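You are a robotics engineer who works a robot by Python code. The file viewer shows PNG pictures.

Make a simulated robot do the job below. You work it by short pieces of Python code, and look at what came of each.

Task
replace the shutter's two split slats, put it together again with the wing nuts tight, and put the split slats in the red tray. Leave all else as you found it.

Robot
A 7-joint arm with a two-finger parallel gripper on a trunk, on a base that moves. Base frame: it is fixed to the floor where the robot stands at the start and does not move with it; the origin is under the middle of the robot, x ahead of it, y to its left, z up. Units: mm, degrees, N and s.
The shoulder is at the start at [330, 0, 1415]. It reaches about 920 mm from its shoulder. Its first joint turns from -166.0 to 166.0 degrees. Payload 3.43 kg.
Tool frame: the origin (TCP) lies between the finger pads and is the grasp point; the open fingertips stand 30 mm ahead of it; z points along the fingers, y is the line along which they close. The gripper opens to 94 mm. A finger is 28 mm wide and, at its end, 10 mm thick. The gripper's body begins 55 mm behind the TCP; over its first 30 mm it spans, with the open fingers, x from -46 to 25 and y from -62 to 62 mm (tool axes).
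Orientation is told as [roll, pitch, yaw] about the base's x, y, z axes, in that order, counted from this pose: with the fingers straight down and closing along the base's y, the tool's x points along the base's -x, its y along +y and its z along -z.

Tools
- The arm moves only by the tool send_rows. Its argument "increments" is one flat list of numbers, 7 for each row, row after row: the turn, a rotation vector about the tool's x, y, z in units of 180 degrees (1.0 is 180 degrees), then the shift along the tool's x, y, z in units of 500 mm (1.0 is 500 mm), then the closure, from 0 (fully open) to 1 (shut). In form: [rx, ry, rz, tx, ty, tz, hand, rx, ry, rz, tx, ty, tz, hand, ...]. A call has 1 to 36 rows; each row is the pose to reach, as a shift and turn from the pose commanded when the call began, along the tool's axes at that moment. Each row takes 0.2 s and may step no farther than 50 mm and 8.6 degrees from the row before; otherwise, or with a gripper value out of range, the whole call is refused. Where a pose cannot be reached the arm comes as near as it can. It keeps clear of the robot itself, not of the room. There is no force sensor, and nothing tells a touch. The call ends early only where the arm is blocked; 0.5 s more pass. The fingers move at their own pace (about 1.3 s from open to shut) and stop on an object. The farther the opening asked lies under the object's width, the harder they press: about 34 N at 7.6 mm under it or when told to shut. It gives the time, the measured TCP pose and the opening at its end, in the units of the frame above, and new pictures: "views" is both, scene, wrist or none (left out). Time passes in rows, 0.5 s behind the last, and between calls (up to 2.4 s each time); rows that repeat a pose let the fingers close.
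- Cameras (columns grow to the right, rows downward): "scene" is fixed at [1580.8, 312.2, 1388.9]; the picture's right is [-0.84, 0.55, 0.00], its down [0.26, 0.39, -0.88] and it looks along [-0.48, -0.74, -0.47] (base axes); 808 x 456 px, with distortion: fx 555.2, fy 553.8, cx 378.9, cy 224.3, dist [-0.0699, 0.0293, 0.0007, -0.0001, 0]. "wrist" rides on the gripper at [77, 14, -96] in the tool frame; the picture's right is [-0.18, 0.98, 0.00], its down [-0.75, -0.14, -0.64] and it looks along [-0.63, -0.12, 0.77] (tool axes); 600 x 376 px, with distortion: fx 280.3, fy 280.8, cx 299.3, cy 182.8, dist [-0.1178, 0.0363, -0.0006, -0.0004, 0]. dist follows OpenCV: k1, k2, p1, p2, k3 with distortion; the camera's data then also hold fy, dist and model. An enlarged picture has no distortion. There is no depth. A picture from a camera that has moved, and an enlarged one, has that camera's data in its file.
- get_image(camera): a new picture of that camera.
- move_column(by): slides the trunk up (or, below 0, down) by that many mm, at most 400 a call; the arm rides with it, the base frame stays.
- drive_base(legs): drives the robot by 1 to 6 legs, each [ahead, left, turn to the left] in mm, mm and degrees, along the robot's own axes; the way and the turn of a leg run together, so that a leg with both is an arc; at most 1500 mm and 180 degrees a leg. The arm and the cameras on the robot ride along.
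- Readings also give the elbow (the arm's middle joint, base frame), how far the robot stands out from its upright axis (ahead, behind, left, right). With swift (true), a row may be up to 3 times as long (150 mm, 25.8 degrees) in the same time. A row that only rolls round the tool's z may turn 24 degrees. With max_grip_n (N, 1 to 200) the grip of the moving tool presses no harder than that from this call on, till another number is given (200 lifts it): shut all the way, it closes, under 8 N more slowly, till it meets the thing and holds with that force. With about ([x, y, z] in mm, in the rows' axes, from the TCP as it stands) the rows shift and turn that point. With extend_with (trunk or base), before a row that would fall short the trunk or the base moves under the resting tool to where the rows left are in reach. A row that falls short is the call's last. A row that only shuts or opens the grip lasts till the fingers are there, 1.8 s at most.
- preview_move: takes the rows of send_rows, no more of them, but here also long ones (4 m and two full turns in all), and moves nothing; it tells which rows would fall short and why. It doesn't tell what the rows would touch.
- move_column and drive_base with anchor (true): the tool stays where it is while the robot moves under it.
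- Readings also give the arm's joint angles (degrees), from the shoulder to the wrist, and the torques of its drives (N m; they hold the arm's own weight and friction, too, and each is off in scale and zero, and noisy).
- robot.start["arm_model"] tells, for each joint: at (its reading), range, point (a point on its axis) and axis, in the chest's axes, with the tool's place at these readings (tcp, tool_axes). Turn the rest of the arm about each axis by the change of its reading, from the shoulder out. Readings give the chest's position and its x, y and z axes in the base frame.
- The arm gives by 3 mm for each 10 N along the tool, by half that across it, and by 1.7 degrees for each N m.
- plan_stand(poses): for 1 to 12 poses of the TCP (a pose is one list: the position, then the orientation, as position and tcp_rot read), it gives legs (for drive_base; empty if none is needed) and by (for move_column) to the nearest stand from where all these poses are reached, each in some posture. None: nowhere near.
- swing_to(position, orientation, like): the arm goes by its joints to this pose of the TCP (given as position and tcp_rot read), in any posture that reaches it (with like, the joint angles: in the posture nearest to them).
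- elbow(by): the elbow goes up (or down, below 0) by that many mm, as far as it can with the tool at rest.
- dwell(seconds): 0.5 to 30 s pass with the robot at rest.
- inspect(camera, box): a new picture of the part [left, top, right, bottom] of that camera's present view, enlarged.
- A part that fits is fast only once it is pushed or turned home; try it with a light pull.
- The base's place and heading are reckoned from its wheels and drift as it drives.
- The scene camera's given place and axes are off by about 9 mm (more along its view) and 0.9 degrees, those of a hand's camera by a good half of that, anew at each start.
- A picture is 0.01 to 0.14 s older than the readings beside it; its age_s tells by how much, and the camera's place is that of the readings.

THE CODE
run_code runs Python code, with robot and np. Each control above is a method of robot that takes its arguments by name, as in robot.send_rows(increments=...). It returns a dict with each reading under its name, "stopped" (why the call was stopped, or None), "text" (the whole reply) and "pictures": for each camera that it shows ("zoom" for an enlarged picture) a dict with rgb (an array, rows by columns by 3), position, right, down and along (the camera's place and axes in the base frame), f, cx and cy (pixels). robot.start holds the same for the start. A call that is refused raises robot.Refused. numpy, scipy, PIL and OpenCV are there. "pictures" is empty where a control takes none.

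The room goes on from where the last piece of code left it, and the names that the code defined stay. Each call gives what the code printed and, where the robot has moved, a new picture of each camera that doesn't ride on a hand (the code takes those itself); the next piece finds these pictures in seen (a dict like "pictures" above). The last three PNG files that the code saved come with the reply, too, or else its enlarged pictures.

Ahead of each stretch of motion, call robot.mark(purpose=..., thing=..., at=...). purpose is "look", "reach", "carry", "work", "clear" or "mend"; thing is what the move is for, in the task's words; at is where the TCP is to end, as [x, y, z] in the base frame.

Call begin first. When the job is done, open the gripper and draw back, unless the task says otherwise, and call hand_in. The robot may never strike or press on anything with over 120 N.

Request:
begin()

```text
The code runs in /workdir/runs/start0.
clock: 0.0
position: [477.3, -381.9, 1155.9]
tcp_rot: [0.2, 0.0, 0.0]
opening: 94.1
joint angles: [13.8, 64.4, 77.1, 110.2, -69.1, -109.8, -117.4]
joint torques: [0.31, 15.56, -6.99, 1.29, -0.87, -0.04, 0.11]
elbow: [650.9, -112.7, 1261.7]
trunk travel left (down, up): [-610.0, 0.0]
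robot x, y, heading: [-1.7, 0.8, 0.0]
stands out: [732.0, 450.0, 337.0, 463.0]
chest position: [330.3, 0.3, 1414.4]
chest axes: [[1.0, 0.0, -0.0002], [0.0, 1.0, 0.0001], [0.0002, -0.0001, 1.0]]
at 0 s; pictures: scene
```

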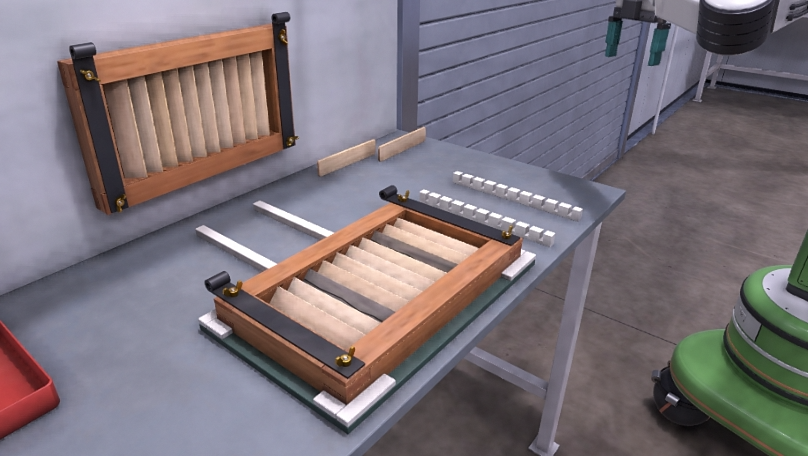

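```python
print(robot.start.keys())
for k,v in robot.start.items():
    if k not in ('pictures',): print(k, v)
p=robot.start['pictures']
for c in p: print(c,{k:v for k,v in p[c].items() if k!='rgb'})
from PIL import Image
def sv(r,name,key='zoom'):
    Image.fromarray(r['pictures'][key]['rgb']).save(name)
r=robot.inspect(camera='scene',box=[190,170,550,440]); sv(r,'z1.png'); print({k:v for k,v in r['pictures']['zoom'].items() if k!='rgb'}, r['pictures']['zoom']['rgb'].shape)
r=robot.inspect(camera='scene',box=[40,0,320,220]); sv(r,'z2.png')
r=robot.get_image(camera='wrist'); sv(r,'w.png','wrist')
```

```text
dict_keys(['stopped', 'text', 'clock', 'position', 'tcp_rot', 'opening', 'joint angles', 'joint torques', 'elbow', 'trunk travel left (down, up)', 'robot x, y, heading', 'stands out', 'chest position', 'chest axes', 'pictures', 'arm_model'])
stopped None
text clock: 0.0
position: [477.3, -381.9, 1155.9]
tcp_rot: [0.2, 0.0, 0.0]
opening: 94.1
joint angles: [13.8, 64.4, 77.1, 110.2, -69.1, -109.8, -117.4]
joint torques: [0.31, 15.56, -6.99, 1.29, -0.87, -0.04, 0.11]
elbow: [650.9, -112.7, 1261.7]
trunk travel left (down, up): [-610.0, 0.0]
robot x, y, heading: [-1.7, 0.8, 0.0]
stands out: [732.0, 450.0, 337.0, 463.0]
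chest position: [330.3, 0.3, 1414.4]
chest axes: [[1.0, 0.0, -0.0002], [0.0, 1.0, 0.0001], [0.0002, -0.0001, 1.0]]
clock 0.0
position [477.3, -381.9, 1155.9]
tcp_rot [0.2, 0.0, 0.0]
opening 94.1
joint angles [13.8, 64.4, 77.1, 110.2, -69.1, -109.8, -117.4]
joint torques [0.31, 15.56, -6.99, 1.29, -0.87, -0.04, 0.11]
elbow [650.9, -112.7, 1261.7]
trunk travel left (down, up) [-610.0, 0.0]
robot x, y, heading [-1.7, 0.8, 0.0]
stands out [732.0, 450.0, 337.0, 463.0]
chest position [330.3, 0.3, 1414.4]
chest axes [[1.0, 0.0, -0.0002], [0.0, 1.0, 0.0001], [0.0002, -0.0001, 1.0]]
arm_model {'at': [13.8, 64.41, 77.08, 110.22, -69.12, -109.8, -117.44], 'range': [[-164.0, 164.0], [-66.0, 124.0], [-147.0, 147.0], [2.0, 147.0], [-164.0, 164.0], [-115.0, 115.0], [-172.0, 172.0]], 'point': [[-0.3, 0.1, 100.3], [-0.3, 0.1, 0.3], [97.2, -23.9, -47.8], [319.5, -116.1, -152.3], [303.0, -224.2, -129.3], [148.7, -381.4, -53.6], [148.7, -381.4, -123.6]], 'axis': [[0.0002, -0.0001, -1.0], [-0.2386, -0.9711, 0.0], [0.8759, -0.2152, -0.4318], [-0.4621, -0.1168, -0.8791], [-0.433, -0.8354, 0.3385], [-0.8878, 0.4602, 0.0], [0.0001, 0.0003, -1.0]], 'slides': [False, False, False, False, False, False, False], 'tcp': [148.7, -381.3, -258.6], 'tool_axes': [[-1.0, -0.0006, -0.0001], [-0.0006, 1.0, 0.0003], [0.0001, 0.0003, -1.0]]}
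scene {'position': array([1580.8,  312.2, 1388.9]), 'right': array([-0.8353,  0.5498,  0.    ]), 'down': array([ 0.2593,  0.3939, -0.8818]), 'along': array([-0.4848, -0.7366, -0.4716]), 'f': 555.2, 'cx': 378.9, 'cy': 224.3, 'fy': 553.8, 'dist': array([-0.0699,  0.0293,  0.0007, -0.0001,  0.    ]), 'model': 'radial', 'age_s': 0.072}
wrist {'position': array([ 402.5, -367.7, 1251.4]), 'right': array([0.1824, 0.9832, 0.0015]), 'down': array([ 0.7545, -0.1409,  0.641 ]), 'along': array([ 0.6304, -0.1157, -0.7676]), 'f': 280.3, 'cx': 299.3, 'cy': 182.8, 'fy': 280.8, 'dist': array([-0.1178,  0.0363, -0.0006, -0.0004,  0.    ]), 'model': 'radial', 'age_s': 0.032}
{'position': array([1580.8,  312.2, 1388.9]), 'right': array([-0.8353,  0.5498,  0.    ]), 'down': array([ 0.2593,  0.3939, -0.8818]), 'along': array([-0.4848, -0.7366, -0.4716]), 'f': 920.1, 'cx': 419.1, 'cy': 91.0, 'age_s': 0.072} (455, 808, 3)
at 0 s; pictures: z1.png, z2.png, w.png
```

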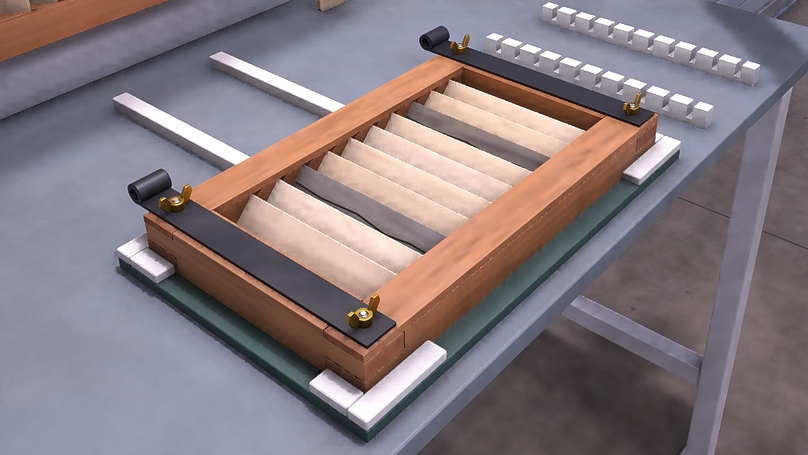

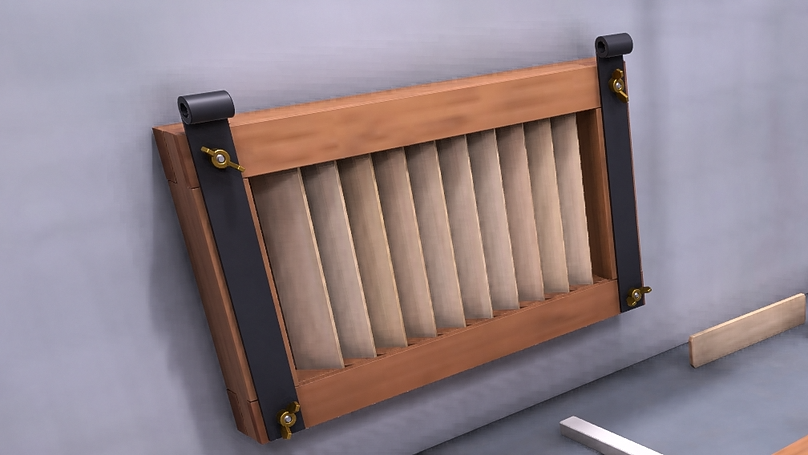

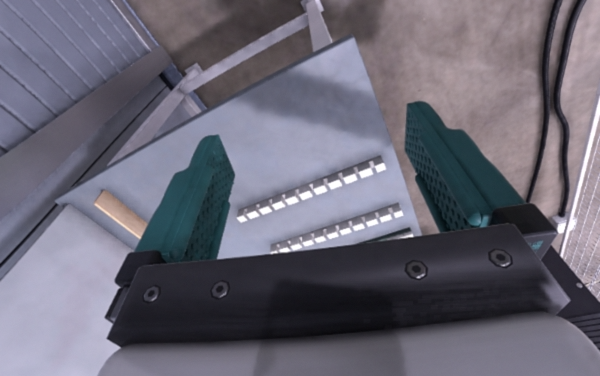

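```python
r=robot.inspect(camera='scene',box=[190,255,325,345]); sv(r,'z1.png')
r=robot.inspect(camera='scene',box=[280,330,420,435]); sv(r,'z2.png')
r=robot.inspect(camera='scene',box=[370,170,550,285]); sv(r,'z3.png')
```

```text
at 0 s; pictures: z1.png, z2.png, z3.png
```

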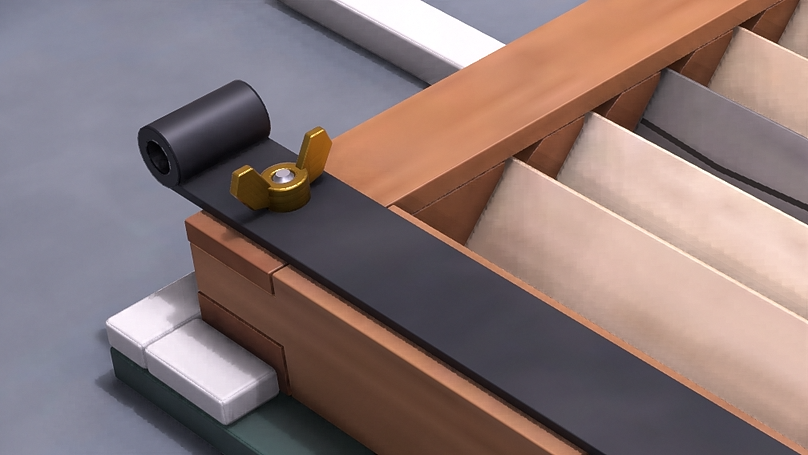

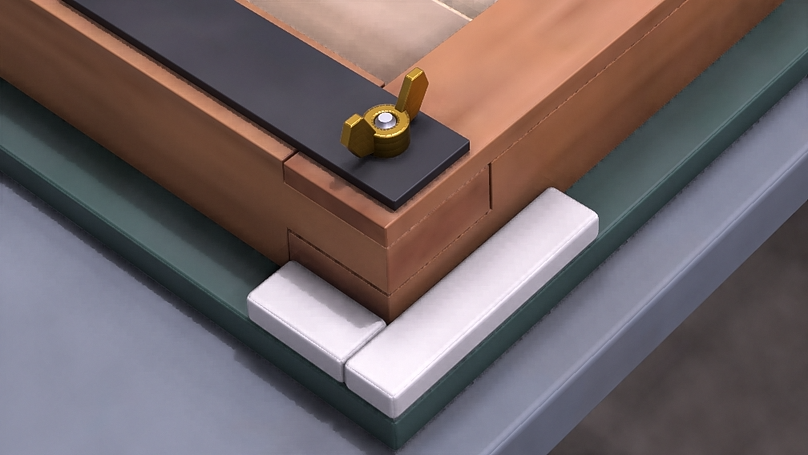

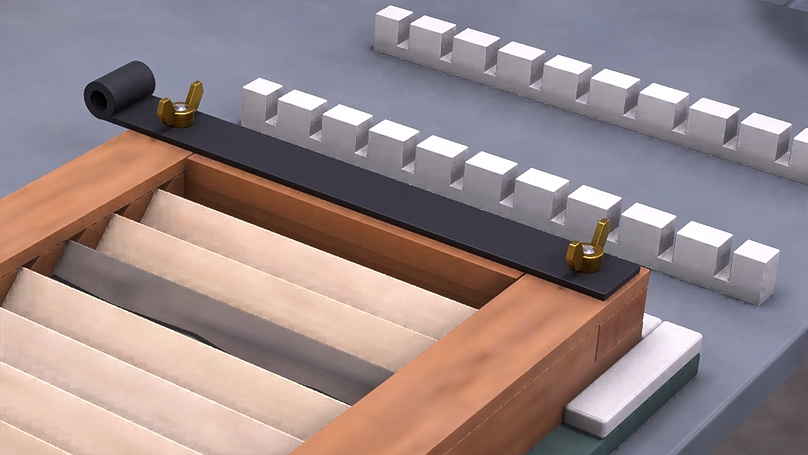

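```python
r=robot.inspect(camera='scene',box=[300,110,450,200]); sv(r,'z1.png')
r=robot.inspect(camera='scene',box=[410,155,600,260]); sv(r,'z2.png')
r=robot.inspect(camera='scene',box=[255,200,435,350]); sv(r,'z3.png')
```

```text
at 0 s; pictures: z1.png, z2.png, z3.png
```

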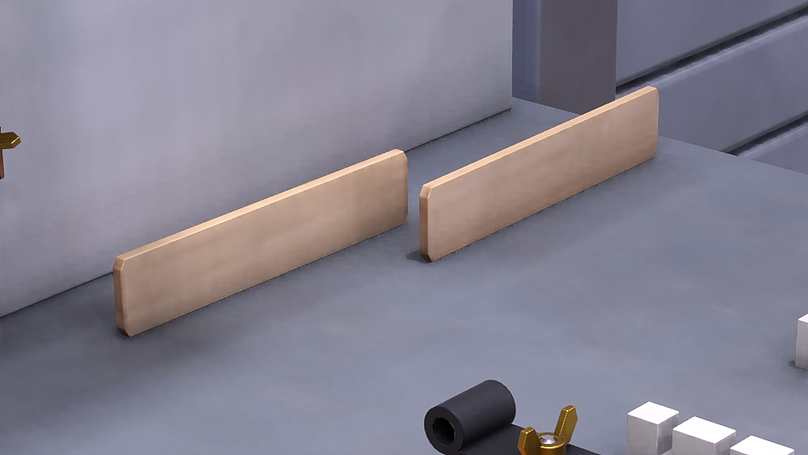

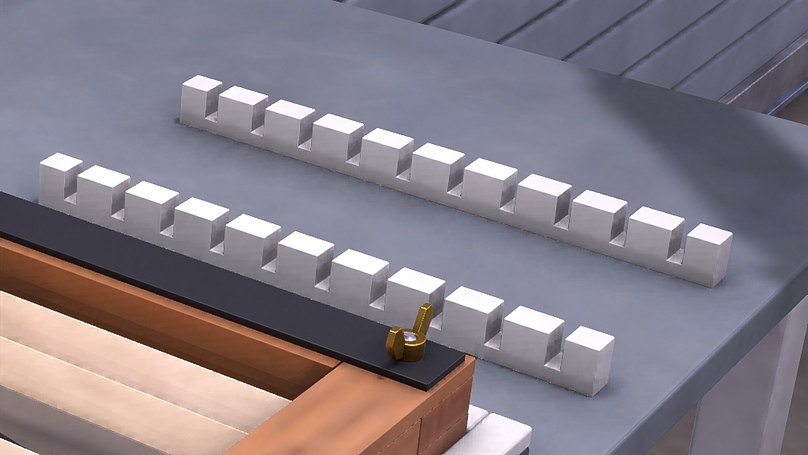

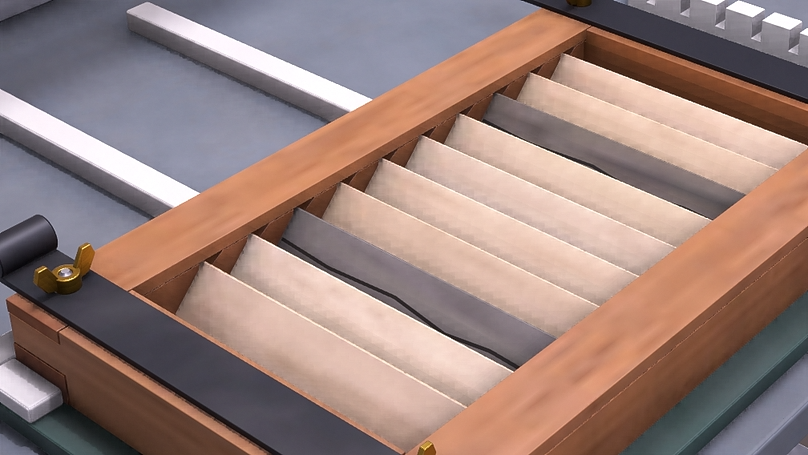

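```python
import cv2, pickle
from scipy.spatial.transform import Rotation as Rot
from scipy.optimize import least_squares
np.set_printoptions(precision=2,suppress=True,linewidth=160)
def camR(c): 
    M=np.array([c['right'],c['down'],c['along']]).T
    u,s,vt=np.linalg.svd(M); return u@vt
def Kof(c): return np.array([[c['f'],0,c['cx']],[0,c.get('fy',c['f']),c['cy']],[0,0,1.]])
def nrm(c,uv):
    uv=np.array(uv,float).reshape(-1,1,2)
    d=np.array(c.get('dist',np.zeros(5)),float)
    x=cv2.undistortPointsIter(uv,Kof(c),d,None,None,(cv2.TERM_CRITERIA_COUNT|cv2.TERM_CRITERIA_EPS,50,1e-10)).reshape(-1,2)
    return np.c_[x,np.ones(len(x))]
def ray(c,uv):
    d=nrm(c,uv)@camR(c).T
    return d/np.linalg.norm(d,axis=1,keepdims=True)
def onz(c,uv,z):
    d=ray(c,uv); p=np.array(c['position'])
    return p+d*((z-p[2])/d[:,2:3])
def proj(c,P):
    P=np.array(P,float).reshape(-1,3)
    X=(P-np.array(c['position']))@camR(c)
    uv,_=cv2.projectPoints(X,np.zeros(3),np.zeros(3),Kof(c),np.array(c.get('dist',np.zeros(5)),float))
    return uv.reshape(-1,2)
def tri(obs):
    A=np.zeros((3,3));b=np.zeros(3);L=[]
    for c,uv in obs:
        d=ray(c,uv)[0];p=np.array(c['position']);M=np.eye(3)-np.outer(d,d);A+=M;b+=M@p;L.append((M,p))
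    X=np.linalg.solve(A,b)
    return X,[round(float(np.linalg.norm(M@(X-p))),2) for M,p in L]
S0=robot.start['pictures']['scene']; W0=robot.start['pictures']['wrist']
print('corner near',tri([(S0,(626,191)),(W0,(353,37))]))
print('corner far',tri([(S0,(397,130)),(W0,(60,198))]))
print('comb',tri([(S0,(578,208.5)),(W0,(381,167))]))
print('comb',tri([(S0,(457,173)),(W0,(242,219))]))
print('comb2',tri([(S0,(549,233)),(W0,(398,214))]))
r=robot.inspect(camera='wrist',box=[220,140,430,270]); sv(r,'z1.png')
r=robot.inspect(camera='scene',box=[0,290,200,456]); sv(r,'z2.png')
r=robot.inspect(camera='scene',box=[580,0,790,100]); sv(r,'z3.png')
```

```text
corner near (array([ 493.58, -318.27,  872.3 ]), [4.04, 4.04])
corner far (array([ 684.75, -941.8 ,  861.21]), [14.69, 14.69])
comb (array([ 694.18, -292.02,  891.61]), [7.13, 7.13])
comb (array([ 783.25, -559.71,  886.95]), [12.98, 12.98])
comb2 (array([ 817.66, -258.17,  887.46]), [7.78, 7.78])
at 0 s; pictures: z1.png, z2.png, z3.png
```

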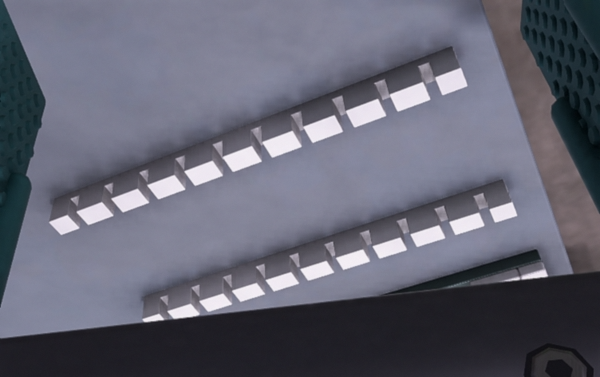

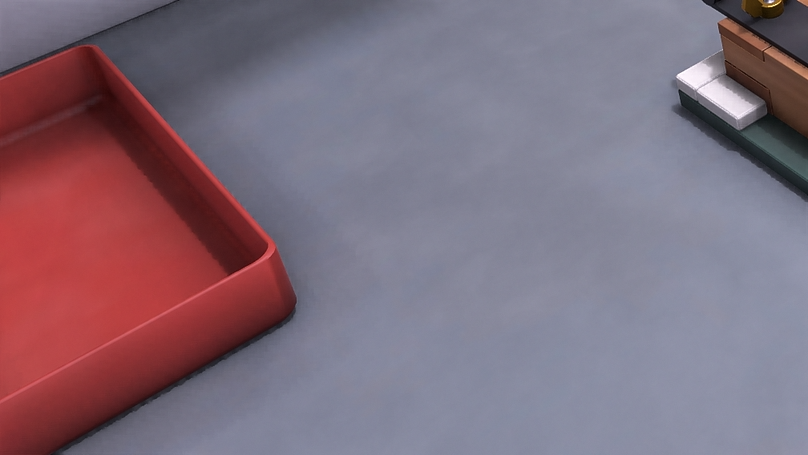

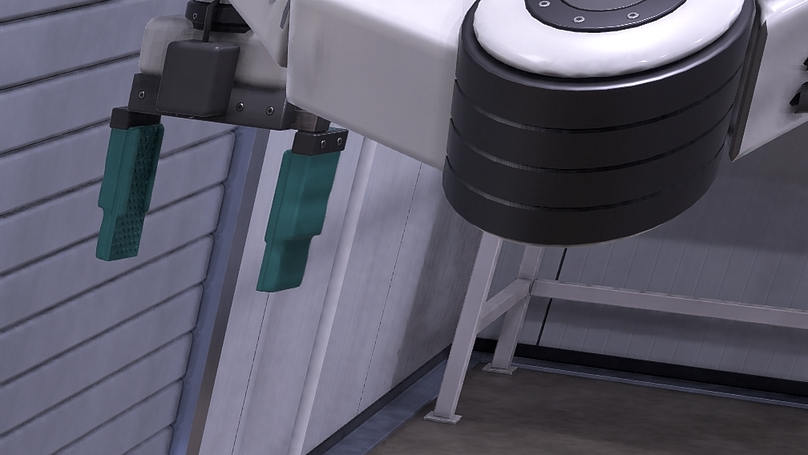

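```python
def plan(c,z,x0,x1,y0,y1,s=1.0,grid=100,Rm=np.eye(3),org=np.zeros(3)):
    xs=np.arange(x0,x1,1/s); ys=np.arange(y1,y0,-1/s)
    X,Y=np.meshgrid(xs,ys); P=np.c_[X.ravel(),Y.ravel(),np.full(X.size,z)]@Rm.T+org
    Xc=(P-np.array(c['position']))@camR(c)
    x=Xc[:,0]/Xc[:,2]; y=Xc[:,1]/Xc[:,2]
    k1,k2,p1,p2,k3=np.array(c.get('dist',np.zeros(5)),float)
    r2=x*x+y*y; f=1+k1*r2+k2*r2*r2+k3*r2**3
    xd=x*f+2*p1*x*y+p2*(r2+2*x*x); yd=y*f+p1*(r2+2*y*y)+2*p2*x*y
    u=c['f']*xd+c['cx']; v=c.get('fy',c['f'])*yd+c['cy']
    u[(Xc[:,2]<=0)|(r2>3)]=-10
    im=cv2.remap(np.ascontiguousarray(c['rgb']),u.reshape(X.shape).astype(np.float32),v.reshape(X.shape).astype(np.float32),cv2.INTER_CUBIC)
    if grid:
        ov=im.copy()
        for gx in np.arange(np.ceil(x0/grid)*grid,x1,grid):
            px=int(round((gx-x0)*s)); cv2.line(ov,(px,0),(px,im.shape[0]),(255,255,0),1); cv2.putText(im,str(int(gx)),(px+2,12),0,0.4,(255,255,0),1); cv2.putText(ov,str(int(gx)),(px+2,12),0,0.4,(255,255,0),1)
        for gy in np.arange(np.ceil(y0/grid)*grid,y1,grid):
            py=int(round((y1-gy)*s)); cv2.line(ov,(0,py),(im.shape[1],py),(255,255,0),1); cv2.putText(im,str(int(gy)),(2,py-2),0,0.4,(255,255,0),1); cv2.putText(ov,str(int(gy)),(2,py-2),0,0.4,(255,255,0),1)
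        im=cv2.addWeighted(im,0.65,ov,0.35,0)
    return im
Image.fromarray(plan(S0,868,300,1800,-1100,200,0.75)).save('p1.png')
for n,uv,z in [('table corner',(626,191),868),('table edge',(362,455),868),('far corner',(397,130),868),('wall edge',(0,295),868),
  ('nutA',(237,291),930),('nutB',(346,357),930),('nutC',(405,196),930),('nutD',(508,233),930),
  ('sp1a',(321,176),868),('sp1b',(375,154),868),('sp2a',(380,162),868),('sp2b',(425,141),868),('tray',(57,407),868),('bar1',(197,234),868),('bar2',(254,209),868)]:
    print(n,onz(S0,uv,z))
print(proj(S0,[[477.3,-381.9-52,1125.9],[477.3,-381.9+52,1125.9]]))
```

```text
table corner [[ 486.6  -327.03  868.  ]]
table edge [[1364.54  -50.96  868.  ]]
far corner [[ 678.17 -962.76  868.  ]]
wall edge [[1700.94 -638.02  868.  ]]
nutA [[1391.29 -346.56  930.  ]]
nutB [[1330.59 -140.58  930.  ]]
nutC [[1002.65 -474.17  930.  ]]
nutD [[ 942.08 -256.91  930.  ]]
sp1a [[1026.02 -781.45  868.  ]]
sp1b [[ 839.09 -833.24  868.  ]]
sp2a [[ 859.28 -778.98  868.  ]]
sp2b [[ 667.98 -841.81  868.  ]]
tray [[1648.43 -317.37  868.  ]]
bar1 [[1361.98 -662.16  868.  ]]
bar2 [[1227.29 -703.29  868.  ]]
[[609.94  67.57]
 [652.21  77.19]]
at 0 s; pictures: p1.png
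```

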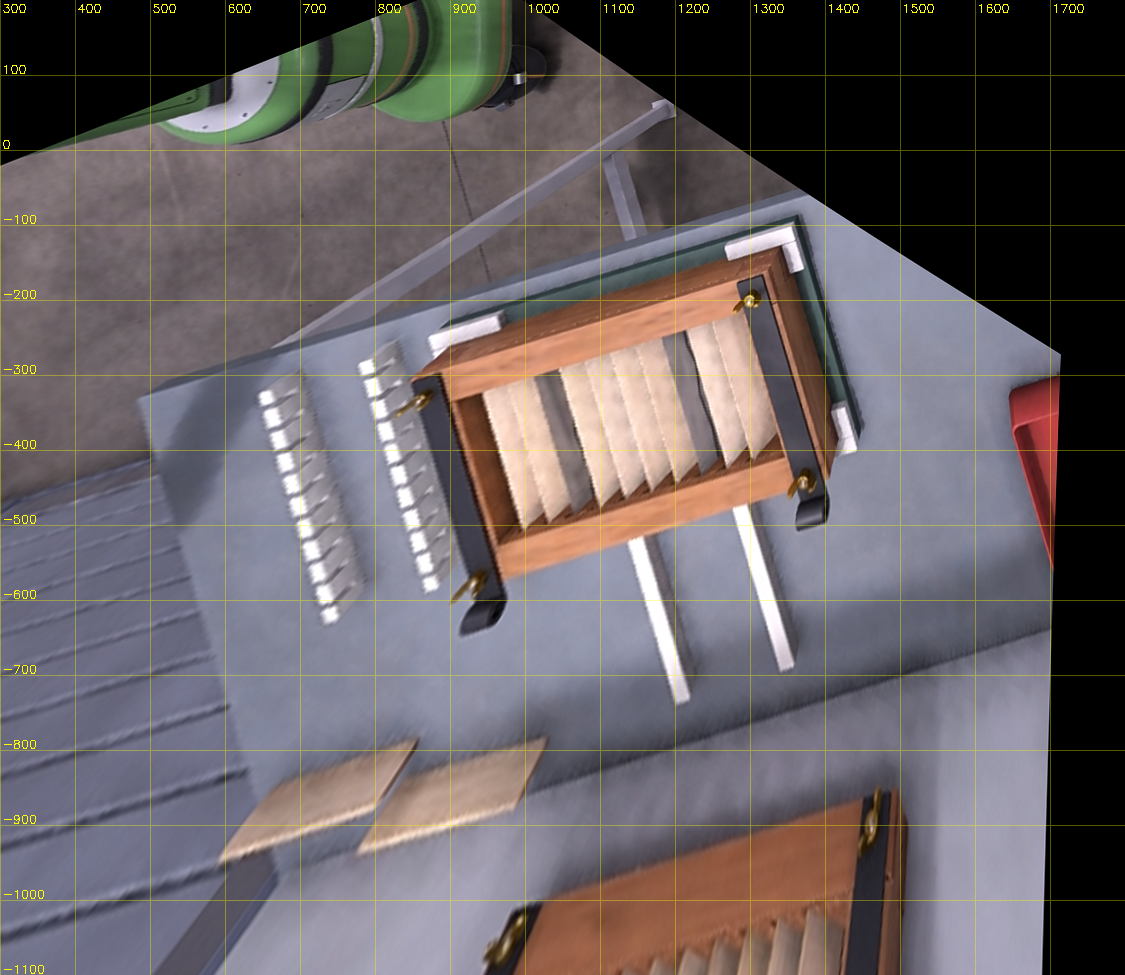

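```python
r=robot.inspect(camera='scene',box=[440,200,808,456]); sv(r,'z1.png')
for n,uv,z in [('caster',(682,421),0),('lobe',(672,362),180),('lobe2',(715,330),200),('leg',(544,449),0),('legtop',(593,226),830),('col',(790,290),500),('col',(796,262),500)]:
    print(n,onz(S0,uv,z))
AM=robot.start['arm_model']
q_at=np.array(AM['at']); QR=np.array(AM['range']); JP=np.array(AM['point']); JA=np.array(AM['axis']); JA/=np.linalg.norm(JA,axis=1,keepdims=True)
TA=np.array(AM['tool_axes']).T; TP=np.array(AM['tcp'])
def fk(q,full=False):
    R=np.eye(3);t=np.zeros(3);pts=[];axs=[]
    for i in range(7):
        pts.append(R@JP[i]+t); axs.append(R@JA[i])
        Ri=Rot.from_rotvec(JA[i]*np.radians(q[i]-q_at[i])).as_matrix()
        t=t+R@(JP[i]-Ri@JP[i]); R=R@Ri
    if full: return R@TP+t,R@TA,np.array(pts),np.array(axs)
    return R@TP+t,R@TA
for q in [np.array([0,0,0,2,0,0,0.]),np.array([0,0,0,90,0,0,0.]),np.array([0,45,0,90,0,45,0.])]:
    p,R,pts,axs=fk(q,True); print(q,p,'\n',R,'\n',pts,'\n',axs)
```

```text
caster [[  76.91 -187.89    0.  ]]
lobe [[  69.18 -279.28  180.  ]]
lobe2 [[-177.95 -276.07  200.  ]]
leg [[ 532.23 -366.75    0.  ]]
legtop [[ 626.89 -302.09  830.  ]]
col [[-94.61 -99.4  500.  ]]
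col [[-277.65 -158.7   500.  ]]
[0. 0. 0. 2. 0. 0. 0.] [  18.29  -64.59 -905.7 ] 
 [[-1.    0.    0.03]
 [ 0.    1.   -0.  ]
 [-0.03 -0.   -1.  ]] 
 [[  -0.3     0.1   100.3 ]
 [  -0.3     0.09    0.3 ]
 [  -0.32    0.05 -111.04]
 [  37.18    0.12 -370.71]
 [   3.32    0.08 -477.21]
 [  11.11  -64.61 -700.83]
 [  13.58  -64.62 -770.78]] 
 [[ 0.   -0.   -1.  ]
 [-0.   -1.    0.  ]
 [ 0.   -0.   -1.  ]
 [ 0.   -1.    0.  ]
 [ 0.04 -0.   -1.  ]
 [-0.   -1.    0.  ]
 [ 0.03 -0.   -1.  ]]
[ 0.  0.  0. 90.  0.  0.  0.] [ 571.19  -64.54 -408.26] 
 [[ 0.  0.  1.]
 [ 0.  1. -0.]
 [-1.  0.  0.]] 
 [[  -0.3     0.1   100.3 ]
 [  -0.3     0.09    0.3 ]
 [  -0.32    0.05 -111.04]
 [  37.18    0.12 -370.71]
 [ 142.42    0.09 -408.27]
 [ 366.19  -64.58 -408.29]
 [ 436.19  -64.58 -408.26]] 
 [[ 0. -0. -1.]
 [-0. -1.  0.]
 [ 0. -0. -1.]
 [ 0. -1.  0.]
 [ 1. -0.  0.]
 [-0. -1. -0.]
 [ 1. -0.  0.]]
[ 0. 45.  0. 90.  0. 45.  0.] [547.73 -64.52 175.54] 
 [[ 1. -0. -0.]
 [ 0.  1. -0.]
 [ 0.  0.  1.]] 
 [[  -0.3     0.1   100.3 ]
 [  -0.3     0.09    0.3 ]
 [  78.42    0.04  -78.44]
 [ 288.55    0.11 -235.54]
 [ 389.52    0.08 -187.68]
 [ 547.76  -64.57  -29.46]
 [ 547.73  -64.57   40.54]] 
 [[ 0.   -0.   -1.  ]
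 [-0.   -1.    0.  ]
 [ 0.71 -0.   -0.71]
 [-0.   -1.    0.  ]
 [ 0.71 -0.    0.71]
 [-0.   -1.   -0.  ]
 [-0.   -0.    1.  ]]
at 0 s; pictures: z1.png
```

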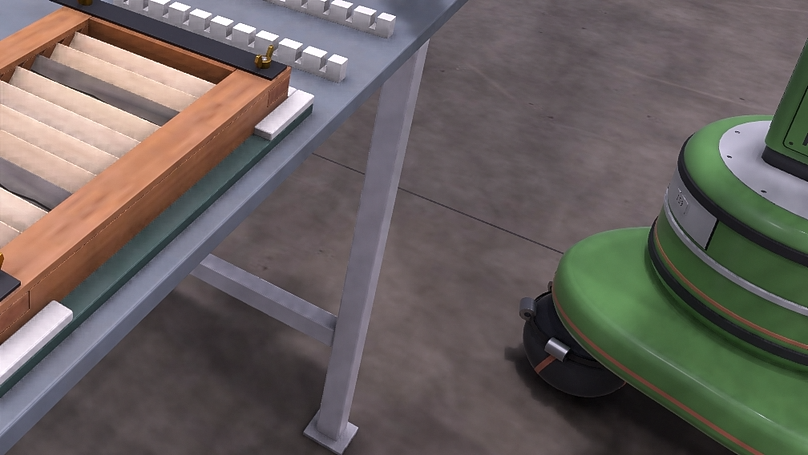

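```python
Z={}
def zoom(cam,box,name=None,key=None):
    r=robot.inspect(camera=cam,box=[int(b) for b in box]); c=r['pictures']['zoom']
    if name: Image.fromarray(c['rgb']).save(name)
    if key: Z[key]=c
    return c
c=zoom('scene',[590,5,700,75],'z1.png','sfing')
c=zoom('wrist',[0,0,600,376],'z2.png','w0'); print({k:v for k,v in c.items() if k!='rgb'})
c=zoom('scene',[0,0,808,456],'z3.png','s0'); print({k:v for k,v in c.items() if k!='rgb'})
```

```text
{'position': array([ 402.5, -367.7, 1251.4]), 'right': array([0.18, 0.98, 0.  ]), 'down': array([ 0.75, -0.14,  0.64]), 'along': array([ 0.63, -0.12, -0.77]), 'f': 254.0, 'cx': 298.7, 'cy': 182.6, 'age_s': 0.032}
{'position': array([1580.8,  312.2, 1388.9]), 'right': array([-0.84,  0.55,  0.  ]), 'down': array([ 0.26,  0.39, -0.88]), 'along': array([-0.48, -0.74, -0.47]), 'f': 531.9, 'cx': 379.7, 'cy': 224.3, 'age_s': 0.072}
at 0 s; pictures: z1.png, z2.png, z3.png
```

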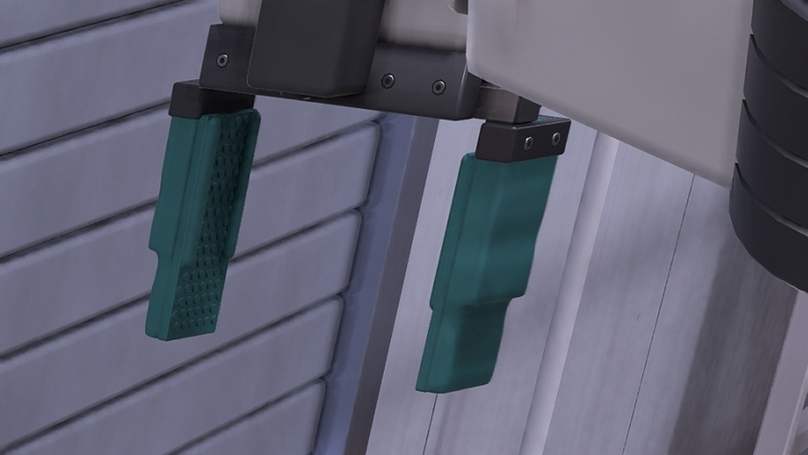

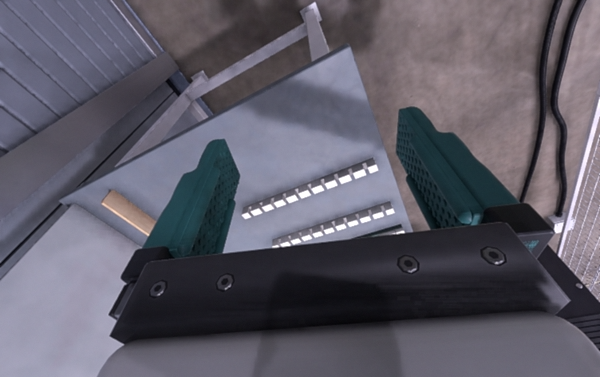

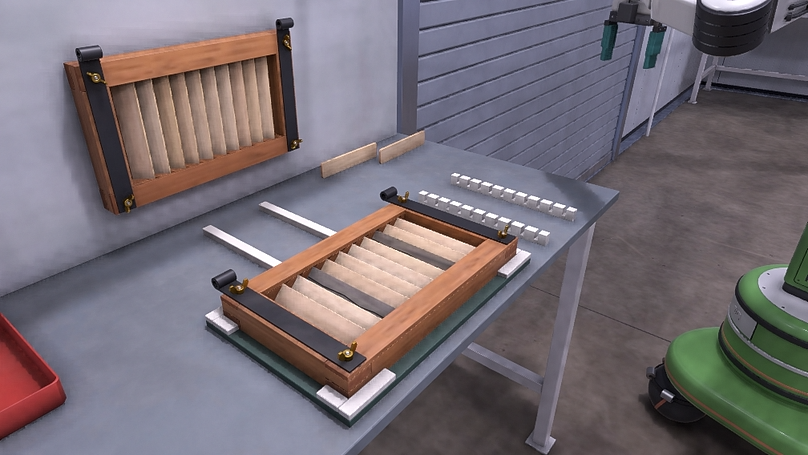

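```python
from scipy.ndimage import map_coordinates, gaussian_filter
def edgefit(c,a,b,w=3.0,n=None,sig=0.8,pol=0,ret_pts=False):
    im=c['rgb'].astype(float); a=np.array(a,float); b=np.array(b,float)
    L=np.linalg.norm(b-a); t=(b-a)/L; nn=np.array([-t[1],t[0]])
    n=n or max(8,int(L/3)); ss=np.linspace(0,L,n); ws=np.arange(-w,w+1e-6,0.1)
    ims=[gaussian_filter(im[...,k],sig) for k in range(3)]
    pts=[]
    for s in ss:
        P=a+t*s+ws[:,None]*nn
        pr=np.array([map_coordinates(I,[P[:,1],P[:,0]],order=3,prefilter=False,mode='nearest') for I in ims])
        g=np.gradient(pr,axis=1)
        m=np.linalg.norm(g,axis=0) if pol==0 else pol*g.sum(0)
        i=np.argmax(m)
        if 0<i<len(ws)-1: pts.append(P[i])
    pts=np.array(pts); keep=np.ones(len(pts),bool)
    X=nrm(c,pts)[:,:2]
    for it in range(5):
        m=X[keep].mean(0); u,s,vt=np.linalg.svd(X[keep]-m); d=(X-m)@vt[1]*c['f']
        keep=np.abs(d)<max(0.3,2.0*np.std(d[keep]))
    tt=(X[keep]-m)@vt[0]
    e=np.array([m+vt[0]*tt.min(),m+vt[0]*tt.max()])
    if np.dot(vt[0],t)<0: e=e[::-1]
    E=np.c_[e,np.ones(2)]
    if ret_pts: return E,pts[keep]
    return E,float(np.std(d[keep])),int(keep.sum()),n
c=Z['s0']
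lines={'x':[((368,448),(612,199)),((5,294),(310,171)),((236,291),(385,206)),((352,424),(528,260)),((85,62),(270,32)),((135,205),(283,153))],
 'y':[((430,143),(612,189)),((208,328),(345,423)),((425,25),(600,8)),((425,125),(620,76))],
 'z':[((398,5),(397,125)),((419,5),(416,125)),((593,232),(553,430)),((574,240),(536,428)),((640,40),(619,140))]}
vis=c['rgb'].copy(); LN=[]
for k in lines:
    for a,b in lines[k]:
        E,sd,m,n=edgefit(c,a,b,w=4); print(k,a,b,round(sd,2),m,n)
        uv=E[:,:2]*c['f']+[c['cx'],c['cy']]
        cv2.line(vis,tuple(np.round(uv[0]).astype(int)),tuple(np.round(uv[1]).astype(int)),(0,255,0),1)
        if sd<0.4: LN.append((k,E))
Image.fromarray(vis).resize((1616,912)).save('z1.png')
def res(x):
    R=Rot.from_rotvec(x[:3]).as_matrix()@camR(c); th=x[3]
    D={'x':[np.cos(th),np.sin(th),0],'y':[-np.sin(th),np.cos(th),0],'z':[0,0,1]}
    out=[]
    for k,E in LN:
        n=np.cross(E[0],E[1]); v=R.T@np.array(D[k]); m=E.mean(0); l=np.cross(m,v); l/=np.linalg.norm(l[:2])
        out.append(l@E[0]*c['f'])
    return np.r_[out,x[2]*100]
s=least_squares(res,[0,0,0,0.3],loss='soft_l1',f_scale=0.3); print(np.degrees(s.x),s.fun)
```

```text
x (368, 448) (612, 199) 1.19 91 116
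x (5, 294) (310, 171) 0.08 108 109
x (236, 291) (385, 206) 0.1 48 57
x (352, 424) (528, 260) 1.96 69 80
x (85, 62) (270, 32) 0.3 43 62
x (135, 205) (283, 153) 0.07 52 52
y (430, 143) (612, 189) 0.12 56 62
y (208, 328) (345, 423) 1.06 26 55
y (425, 25) (600, 8) 2.4 39 58
y (425, 125) (620, 76) 2.45 49 67
z (398, 5) (397, 125) 0.07 40 40
z (419, 5) (416, 125) 0.08 35 40
z (593, 232) (553, 430) 0.07 67 67
z (574, 240) (536, 428) 0.36 56 63
z (640, 40) (619, 140) 0.05 31 34
[ 0.18 -0.5  -0.   16.55] [-0.01  0.02  0.05 -0.05 -0.01 -0.01 -0.03  0.02 -0.02  0.01 -0.  ]
at 0 s; pictures: z1.png
```

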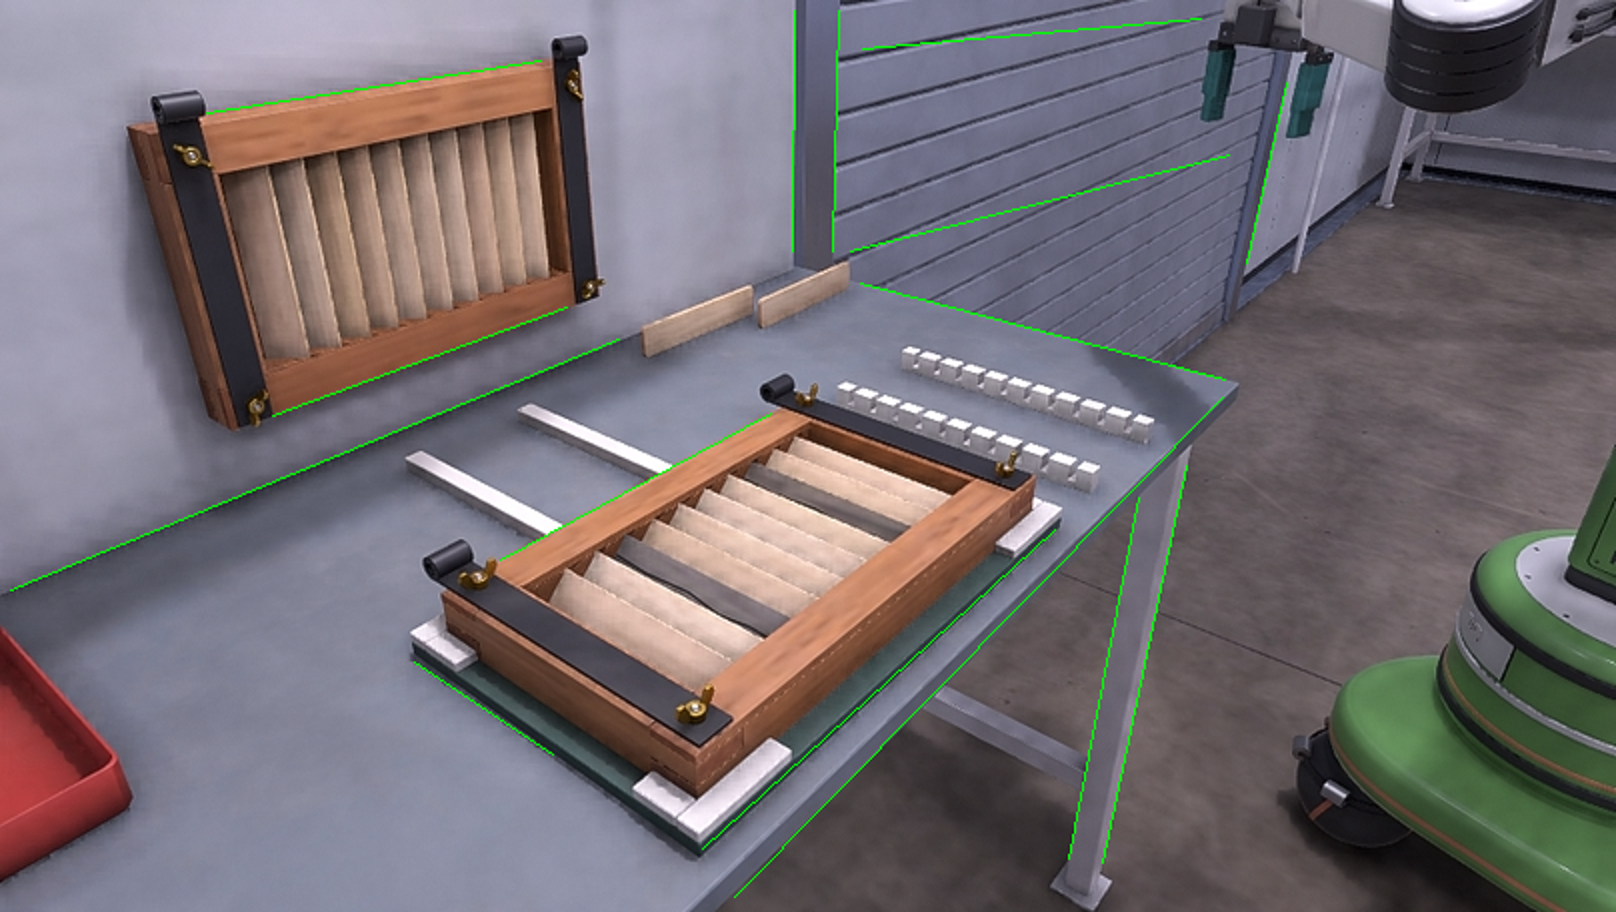

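```python
dRs=Rot.from_rotvec(s.x[:3]).as_matrix(); TH=s.x[3]
def fixcam(c,dR,dp=np.zeros(3)):
    R=dR@camR(c); o=dict(c); o['right'],o['down'],o['along']=R.T; o['position']=np.array(c['position'])+dp; return o
cf=fixcam(Z['sfing'],dRs)
tips=np.array([[477.3+10,-381.9-47,1125.9],[477.3-10,-381.9-47,1125.9],[477.3+10,-381.9+57,1125.9],[477.3-10,-381.9+57,1125.9]])
obs=np.array([[166,341],[216,331],[438,393],[490,384]])
print(proj(cf,tips)); 
d=ray(cf,obs); v=tips-cf['position']; off=v-d*(v*d).sum(1,keepdims=True); print(off)
dp=off.mean(0); S1=fixcam(S0,dRs,dp)
print('corner near',tri([(S1,(626,191)),(W0,(353,37))]))
print('corner far',tri([(S1,(397,130)),(W0,(60,198))]))
print('comb',tri([(S1,(578,208.5)),(W0,(381,167))]))
print('comb',tri([(S1,(457,173)),(W0,(242,219))]))
print('comb2',tri([(S1,(549,233)),(W0,(398,214))]))
print('foot',onz(S1,(544,449),0))
```

```text
[[178.29 377.27]
 [213.75 370.29]
 [449.23 433.43]
 [484.78 425.5 ]]
[[ -1.73   6.43 -11.63]
 [  1.02   2.85 -13.04]
 [ -1.03   6.47 -12.11]
 [  1.5    2.44 -12.96]]
corner near (array([ 498.47, -313.59,  848.19]), [2.52, 2.52])
corner far (array([ 687.6 , -946.92,  844.09]), [3.39, 3.39])
comb (array([ 706.17, -284.96,  873.63]), [3.43, 3.43])
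comb (array([ 790.81, -558.98,  870.8 ]), [4.28, 4.28])
comb2 (array([ 831.19, -250.17,  872.51]), [3.49, 3.49])
foot [[ 561.9  -346.33    0.  ]]
at 0 s; pictures: none, as the robot has not moved
```

```python
def Rz(a): return Rot.from_euler('z',a,degrees=True).as_matrix()
RT0=Rz(np.degrees(TH))
zt=848
nuts=np.vstack([onz(S1,uv,zt+72) for uv in [(237,289),(346,356),(405,196),(508,232)]])
O0=nuts.mean(0)*[1,1,0]; print(O0)
def toT0(P): return (np.array(P)-O0)@RT0
print(toT0(nuts))
for n,uv,z in [('table corner',(626,191),zt),('table edge',(362,455),zt),('far corner',(397,130),zt),('wall edge',(0,295),zt),
  ('sp1a',(321,176),zt),('sp1b',(375,154),zt),('sp2a',(380,162),zt),('sp2b',(425,141),zt),('tray',(57,407),zt),('bar1',(197,234),zt),('bar2',(254,209),zt),('leg',(544,449),0),
  ('mat',(348,433),zt),('mat',(199,330),zt),('mat',(535,265),zt),('comb',(580,220),zt),('comb',(453,184),zt),('comb2',(551,246),zt),('comb2',(419,201),zt)]:
    print(n,toT0(onz(S1,uv,z)))
print('robot',toT0([0,0,0]),'cam',toT0(S1['position']))
for n,uv,z in [('caster',(682,421),0),('lobe',(672,362),180),('col',(790,290),500),('col',(796,262),500),('hub',(735,300),400)]:
    print(n,onz(S1,uv,z))
Image.fromarray(plan(S1,zt,-750,750,-550,250,0.8,Rm=RT0,org=O0)).save('p1.png')
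Image.fromarray(plan(S1,zt+62,-260,260,-180,180,2.2,grid=50,Rm=RT0,org=O0)).save('p2.png')
```

```text
[1177.18 -289.85    0.  ]
[[ 196.42 -107.02  920.  ]
 [ 198.58  107.55  920.  ]
 [-197.72 -109.71  920.  ]
 [-197.28  109.18  920.  ]]
table corner [[-657.17  168.07  848.  ]]
table edge [[251.11 177.8  848.  ]]
far corner [[-653.89 -490.24  848.  ]]
wall edge [[ 407.32 -488.43  848.  ]]
sp1a [[-277.65 -422.21  848.  ]]
sp1b [[-467.82 -415.6   848.  ]]
sp2a [[-433.83 -370.11  848.  ]]
sp2b [[-630.06 -372.85  848.  ]]
tray [[ 448.67 -163.32  848.  ]]
bar1 [[  74.81 -409.11  848.  ]]
bar2 [[ -65.14 -407.99  848.  ]]
leg [[-605.86  121.17    0.  ]]
mat [[238.26 144.27 848.  ]]
mat [[ 241.53 -155.18  848.  ]]
mat [[-240.92  147.36  848.  ]]
comb [[-454.83  142.1   848.  ]]
comb [[-437.95 -154.57  848.  ]]
comb2 [[-320.23  140.91  848.  ]]
comb2 [[-316.64 -162.02  848.  ]]
robot [-1045.79   613.25     0.  ] cam [ 559.68  466.47 1376.46]
caster [[ 117.86 -169.32    0.  ]]
lobe [[ 113.45 -257.66  180.  ]]
col [[-34.58 -79.18 500.  ]]
col [[-208.34 -135.73  500.  ]]
hub [[ -22.86 -196.12  400.  ]]
at 0 s; pictures: p1.png, p2.png
```

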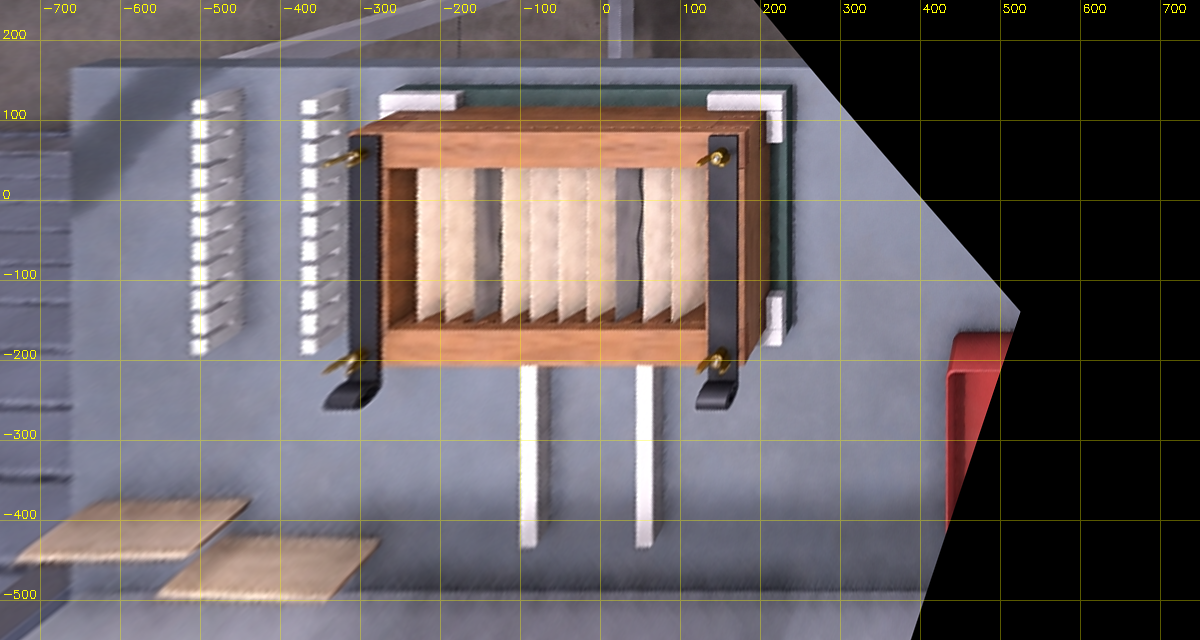

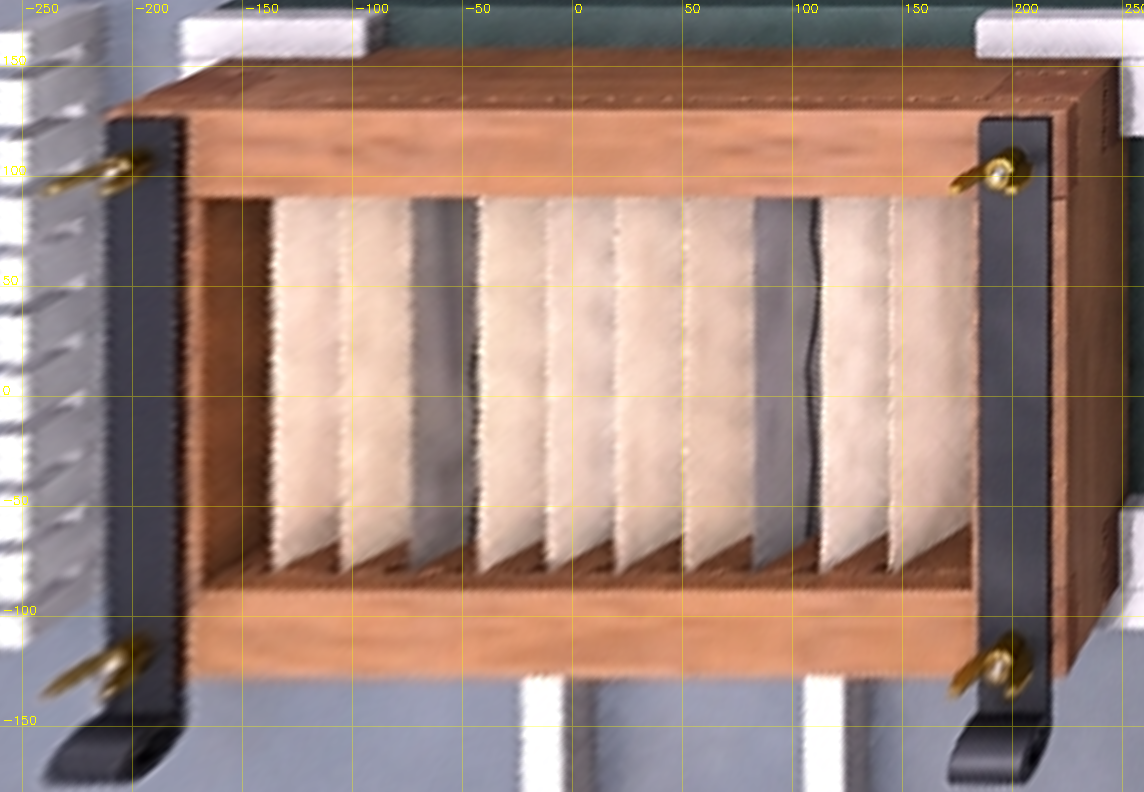

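```python
def ik(p,R,q0,iters=80,wq=0.0,qref=None):
    q=np.array(q0,float)
    for it in range(iters):
        P,Rc,pts,axs=fk(q,True)
        e=np.r_[(p-P),Rot.from_matrix(R@Rc.T).as_rotvec()*200]
        if np.linalg.norm(e)<0.05: return q,True
        J=np.vstack([np.cross(axs,P-pts).T,axs.T*200])
        free=np.ones(7,bool)
        for k in range(3):
            Jf=J*free
            dq=np.degrees(Jf.T@np.linalg.solve(Jf@Jf.T+np.eye(6)*100,e))
            bad=((q+dq<QR[:,0])&(q<=QR[:,0]+1e-6))|((q+dq>QR[:,1])&(q>=QR[:,1]-1e-6))
            if not (bad&free).any(): break
            free&=~bad
        m=np.abs(dq).max()
        if m>15: dq*=15/m
        q=np.clip(q+dq,QR[:,0],QR[:,1])
    return q,False
def toolR(xdir,zdir):
    z=np.array(zdir,float); z/=np.linalg.norm(z); x=np.array(xdir,float); x-=z*(x@z); x/=np.linalg.norm(x)
    return np.array([x,np.cross(z,x),z]).T
def rpy(R):
    R0=np.diag([-1.,1,-1]); return Rot.from_matrix(R@R0.T).as_euler('xyz',degrees=True)
def Rrpy(a): return Rot.from_euler('xyz',a,degrees=True).as_matrix()@np.diag([-1.,1,-1])
def follow(q,poses,sh,Rc):
    out=[]
    for p,R in poses:
        pt=Rc.T@(np.array(p)-sh); Rt=Rc.T@R
        P0,R0=fk(q); rv=Rot.from_matrix(Rt@R0.T).as_rotvec(); n=int(max(np.linalg.norm(pt-P0)/40,np.degrees(np.linalg.norm(rv))/8))+1
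        for k in range(1,n+1):
            q,ok=ik(P0+(pt-P0)*k/n,Rot.from_rotvec(rv*k/n).as_matrix()@R0,q)
        el=Rc@fk(q,True)[2][3]+sh
        out.append((q.copy(),ok,el))
    return out
Rc=Rz(-90); dn=[0,0,-1]; a=np.radians(40); sl=[np.sin(a),0,-np.cos(a)]
for sh in [np.array([0,60,1414.]),np.array([0,130,1414.]),np.array([-50,100,1330.])]:
    print('shoulder',sh)
    poses=[('D',[-197,108,950],toolR([0,1,0],dn)),('C',[-197,-108,950],toolR([0,1,0],dn)),('A',[197,-108,950],toolR([0,1,0],dn)),('B',[197,108,950],toolR([0,1,0],dn)),
     ('mid',[0,-108,930],toolR([1,0,0],dn)),('bars',[0,-300,890],toolR([1,0,0],dn)),('sl1',[60,0,910],toolR([0,1,0],sl)),('tray',[520,-250,920],toolR([0,1,0],sl)),('sl2',[-100,0,910],toolR([0,1,0],sl)),
     ('sp1',[-373,-419,905],toolR([1,0,0],dn)),('sp2',[-532,-371,905],toolR([1,0,0],dn))]
    o=follow(q_at.copy(),[(p,R) for _,p,R in poses],sh,Rc)
    for (n,_,_),(q,ok,el) in zip(poses,o): print(n,ok,q.round(0),el.round(0))
```

```text
shoulder [   0.   60. 1414.]
D True [   0.   44.  127.  131.  -34. -100. -142.] [ -31. -180. 1131.]
C True [ -17.   69.  124.  121.  -53.  -75. -115.] [  72. -272. 1260.]
A True [-83.  96. 147. 120. -58. -40. -50.] [ 367.   -8. 1421.]
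B True [-140.   92.  147.  129.  -47.  -48.   -6.] [ 256.  331. 1394.]
mid True [-84.  60. 134. 131. -39. -82.  27.] [ 305.    2. 1208.]
bars True [-64.  54. 111.  98. -51. -78.  45.] [ 248. -100. 1187.]
sl1 False [ -54.   55.  147.  124.  -38. -115. -101.] [ 218. -124. 1174.]
tray True [-74.  84. 140.  66. -52. -48. -29.] [ 345.  -65. 1349.]
sl2 True [ -15.   45.  129.  110.  -53. -115. -120.] [  34. -186. 1136.]
sp1 True [ 16.  64.  94.  31. -79. -66.  40.] [-126. -250. 1250.]
sp2 False [  60.   67. -103.   28.   89.  -62.   61.] [-274. -140. 1259.]
shoulder [   0.  130. 1414.]
D True [ -13.   49.  127.  131.  -38.  -95. -130.] [  29. -136. 1155.]
C True [-24.  68. 118. 113. -58. -75. -99.] [ 106. -191. 1258.]
A True [-72.  98. 147. 112. -71. -35. -47.] [ 346.   -7. 1432.]
B True [-120.   91.  147.  130.  -46.  -49.  -26.] [ 332.  298. 1391.]
mid True [-58.  76. 133. 121. -53. -64.  12.] [ 286.  -81. 1301.]
bars True [-44.  73. 123.  82. -74. -56.  42.] [ 219. -143. 1286.]
sl1 True [ -58.   56.  143.  122.  -31. -115.  -90.] [ 238.  -43. 1185.]
tray True [-67.  79. 134.  52. -58. -49. -18.] [ 320.  -36. 1321.]
sl2 True [ -19.   49.  125.  107.  -52. -115. -109.] [  58. -133. 1157.]
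sp1 False [  44.   66. -101.   29.   87.  -63.   78.] [-206. -138. 1257.]
sp2 False [  56.   67. -104.   29.   89.  -60.   66.] [-261.  -86. 1260.]
shoulder [ -50.  100. 1330.]
D True [  13.   69.  125.  147.  -50.  -91. -167.] [-158. -221. 1175.]
C True [ -12.  100.  132.  130.  -68.  -52. -123.] [  -2. -267. 1370.]
A True [-81. 112. 147. 118. -85. -30. -28.] [ 298.   24. 1440.]
B True [-122.  111.  147.  132.  -64.  -35.  -13.] [ 265.  269. 1436.]
mid True [-63.  93. 134. 135. -58. -58.  11.] [ 270.  -91. 1325.]
bars True [-50.  89. 129.  98. -83. -52.  39.] [ 216. -160. 1302.]
sl1 True [ -59.   70.  146.  139.  -39. -115.  -99.] [ 230.  -91. 1175.]
tray True [-69.  94. 145.  60. -72. -42. -15.] [ 291.  -51. 1322.]
sl2 True [ -20.   60.  130.  126.  -64. -115. -125.] [  26. -200. 1122.]
sp1 True [  4.  73. 100.  46. -85. -71.  38.] [-111. -250. 1218.]
sp2 False [ 39.  72.  98.   2. -98. -71.  49.] [-300. -149. 1210.]
at 0 s; pictures: none, as the robot has not moved
```

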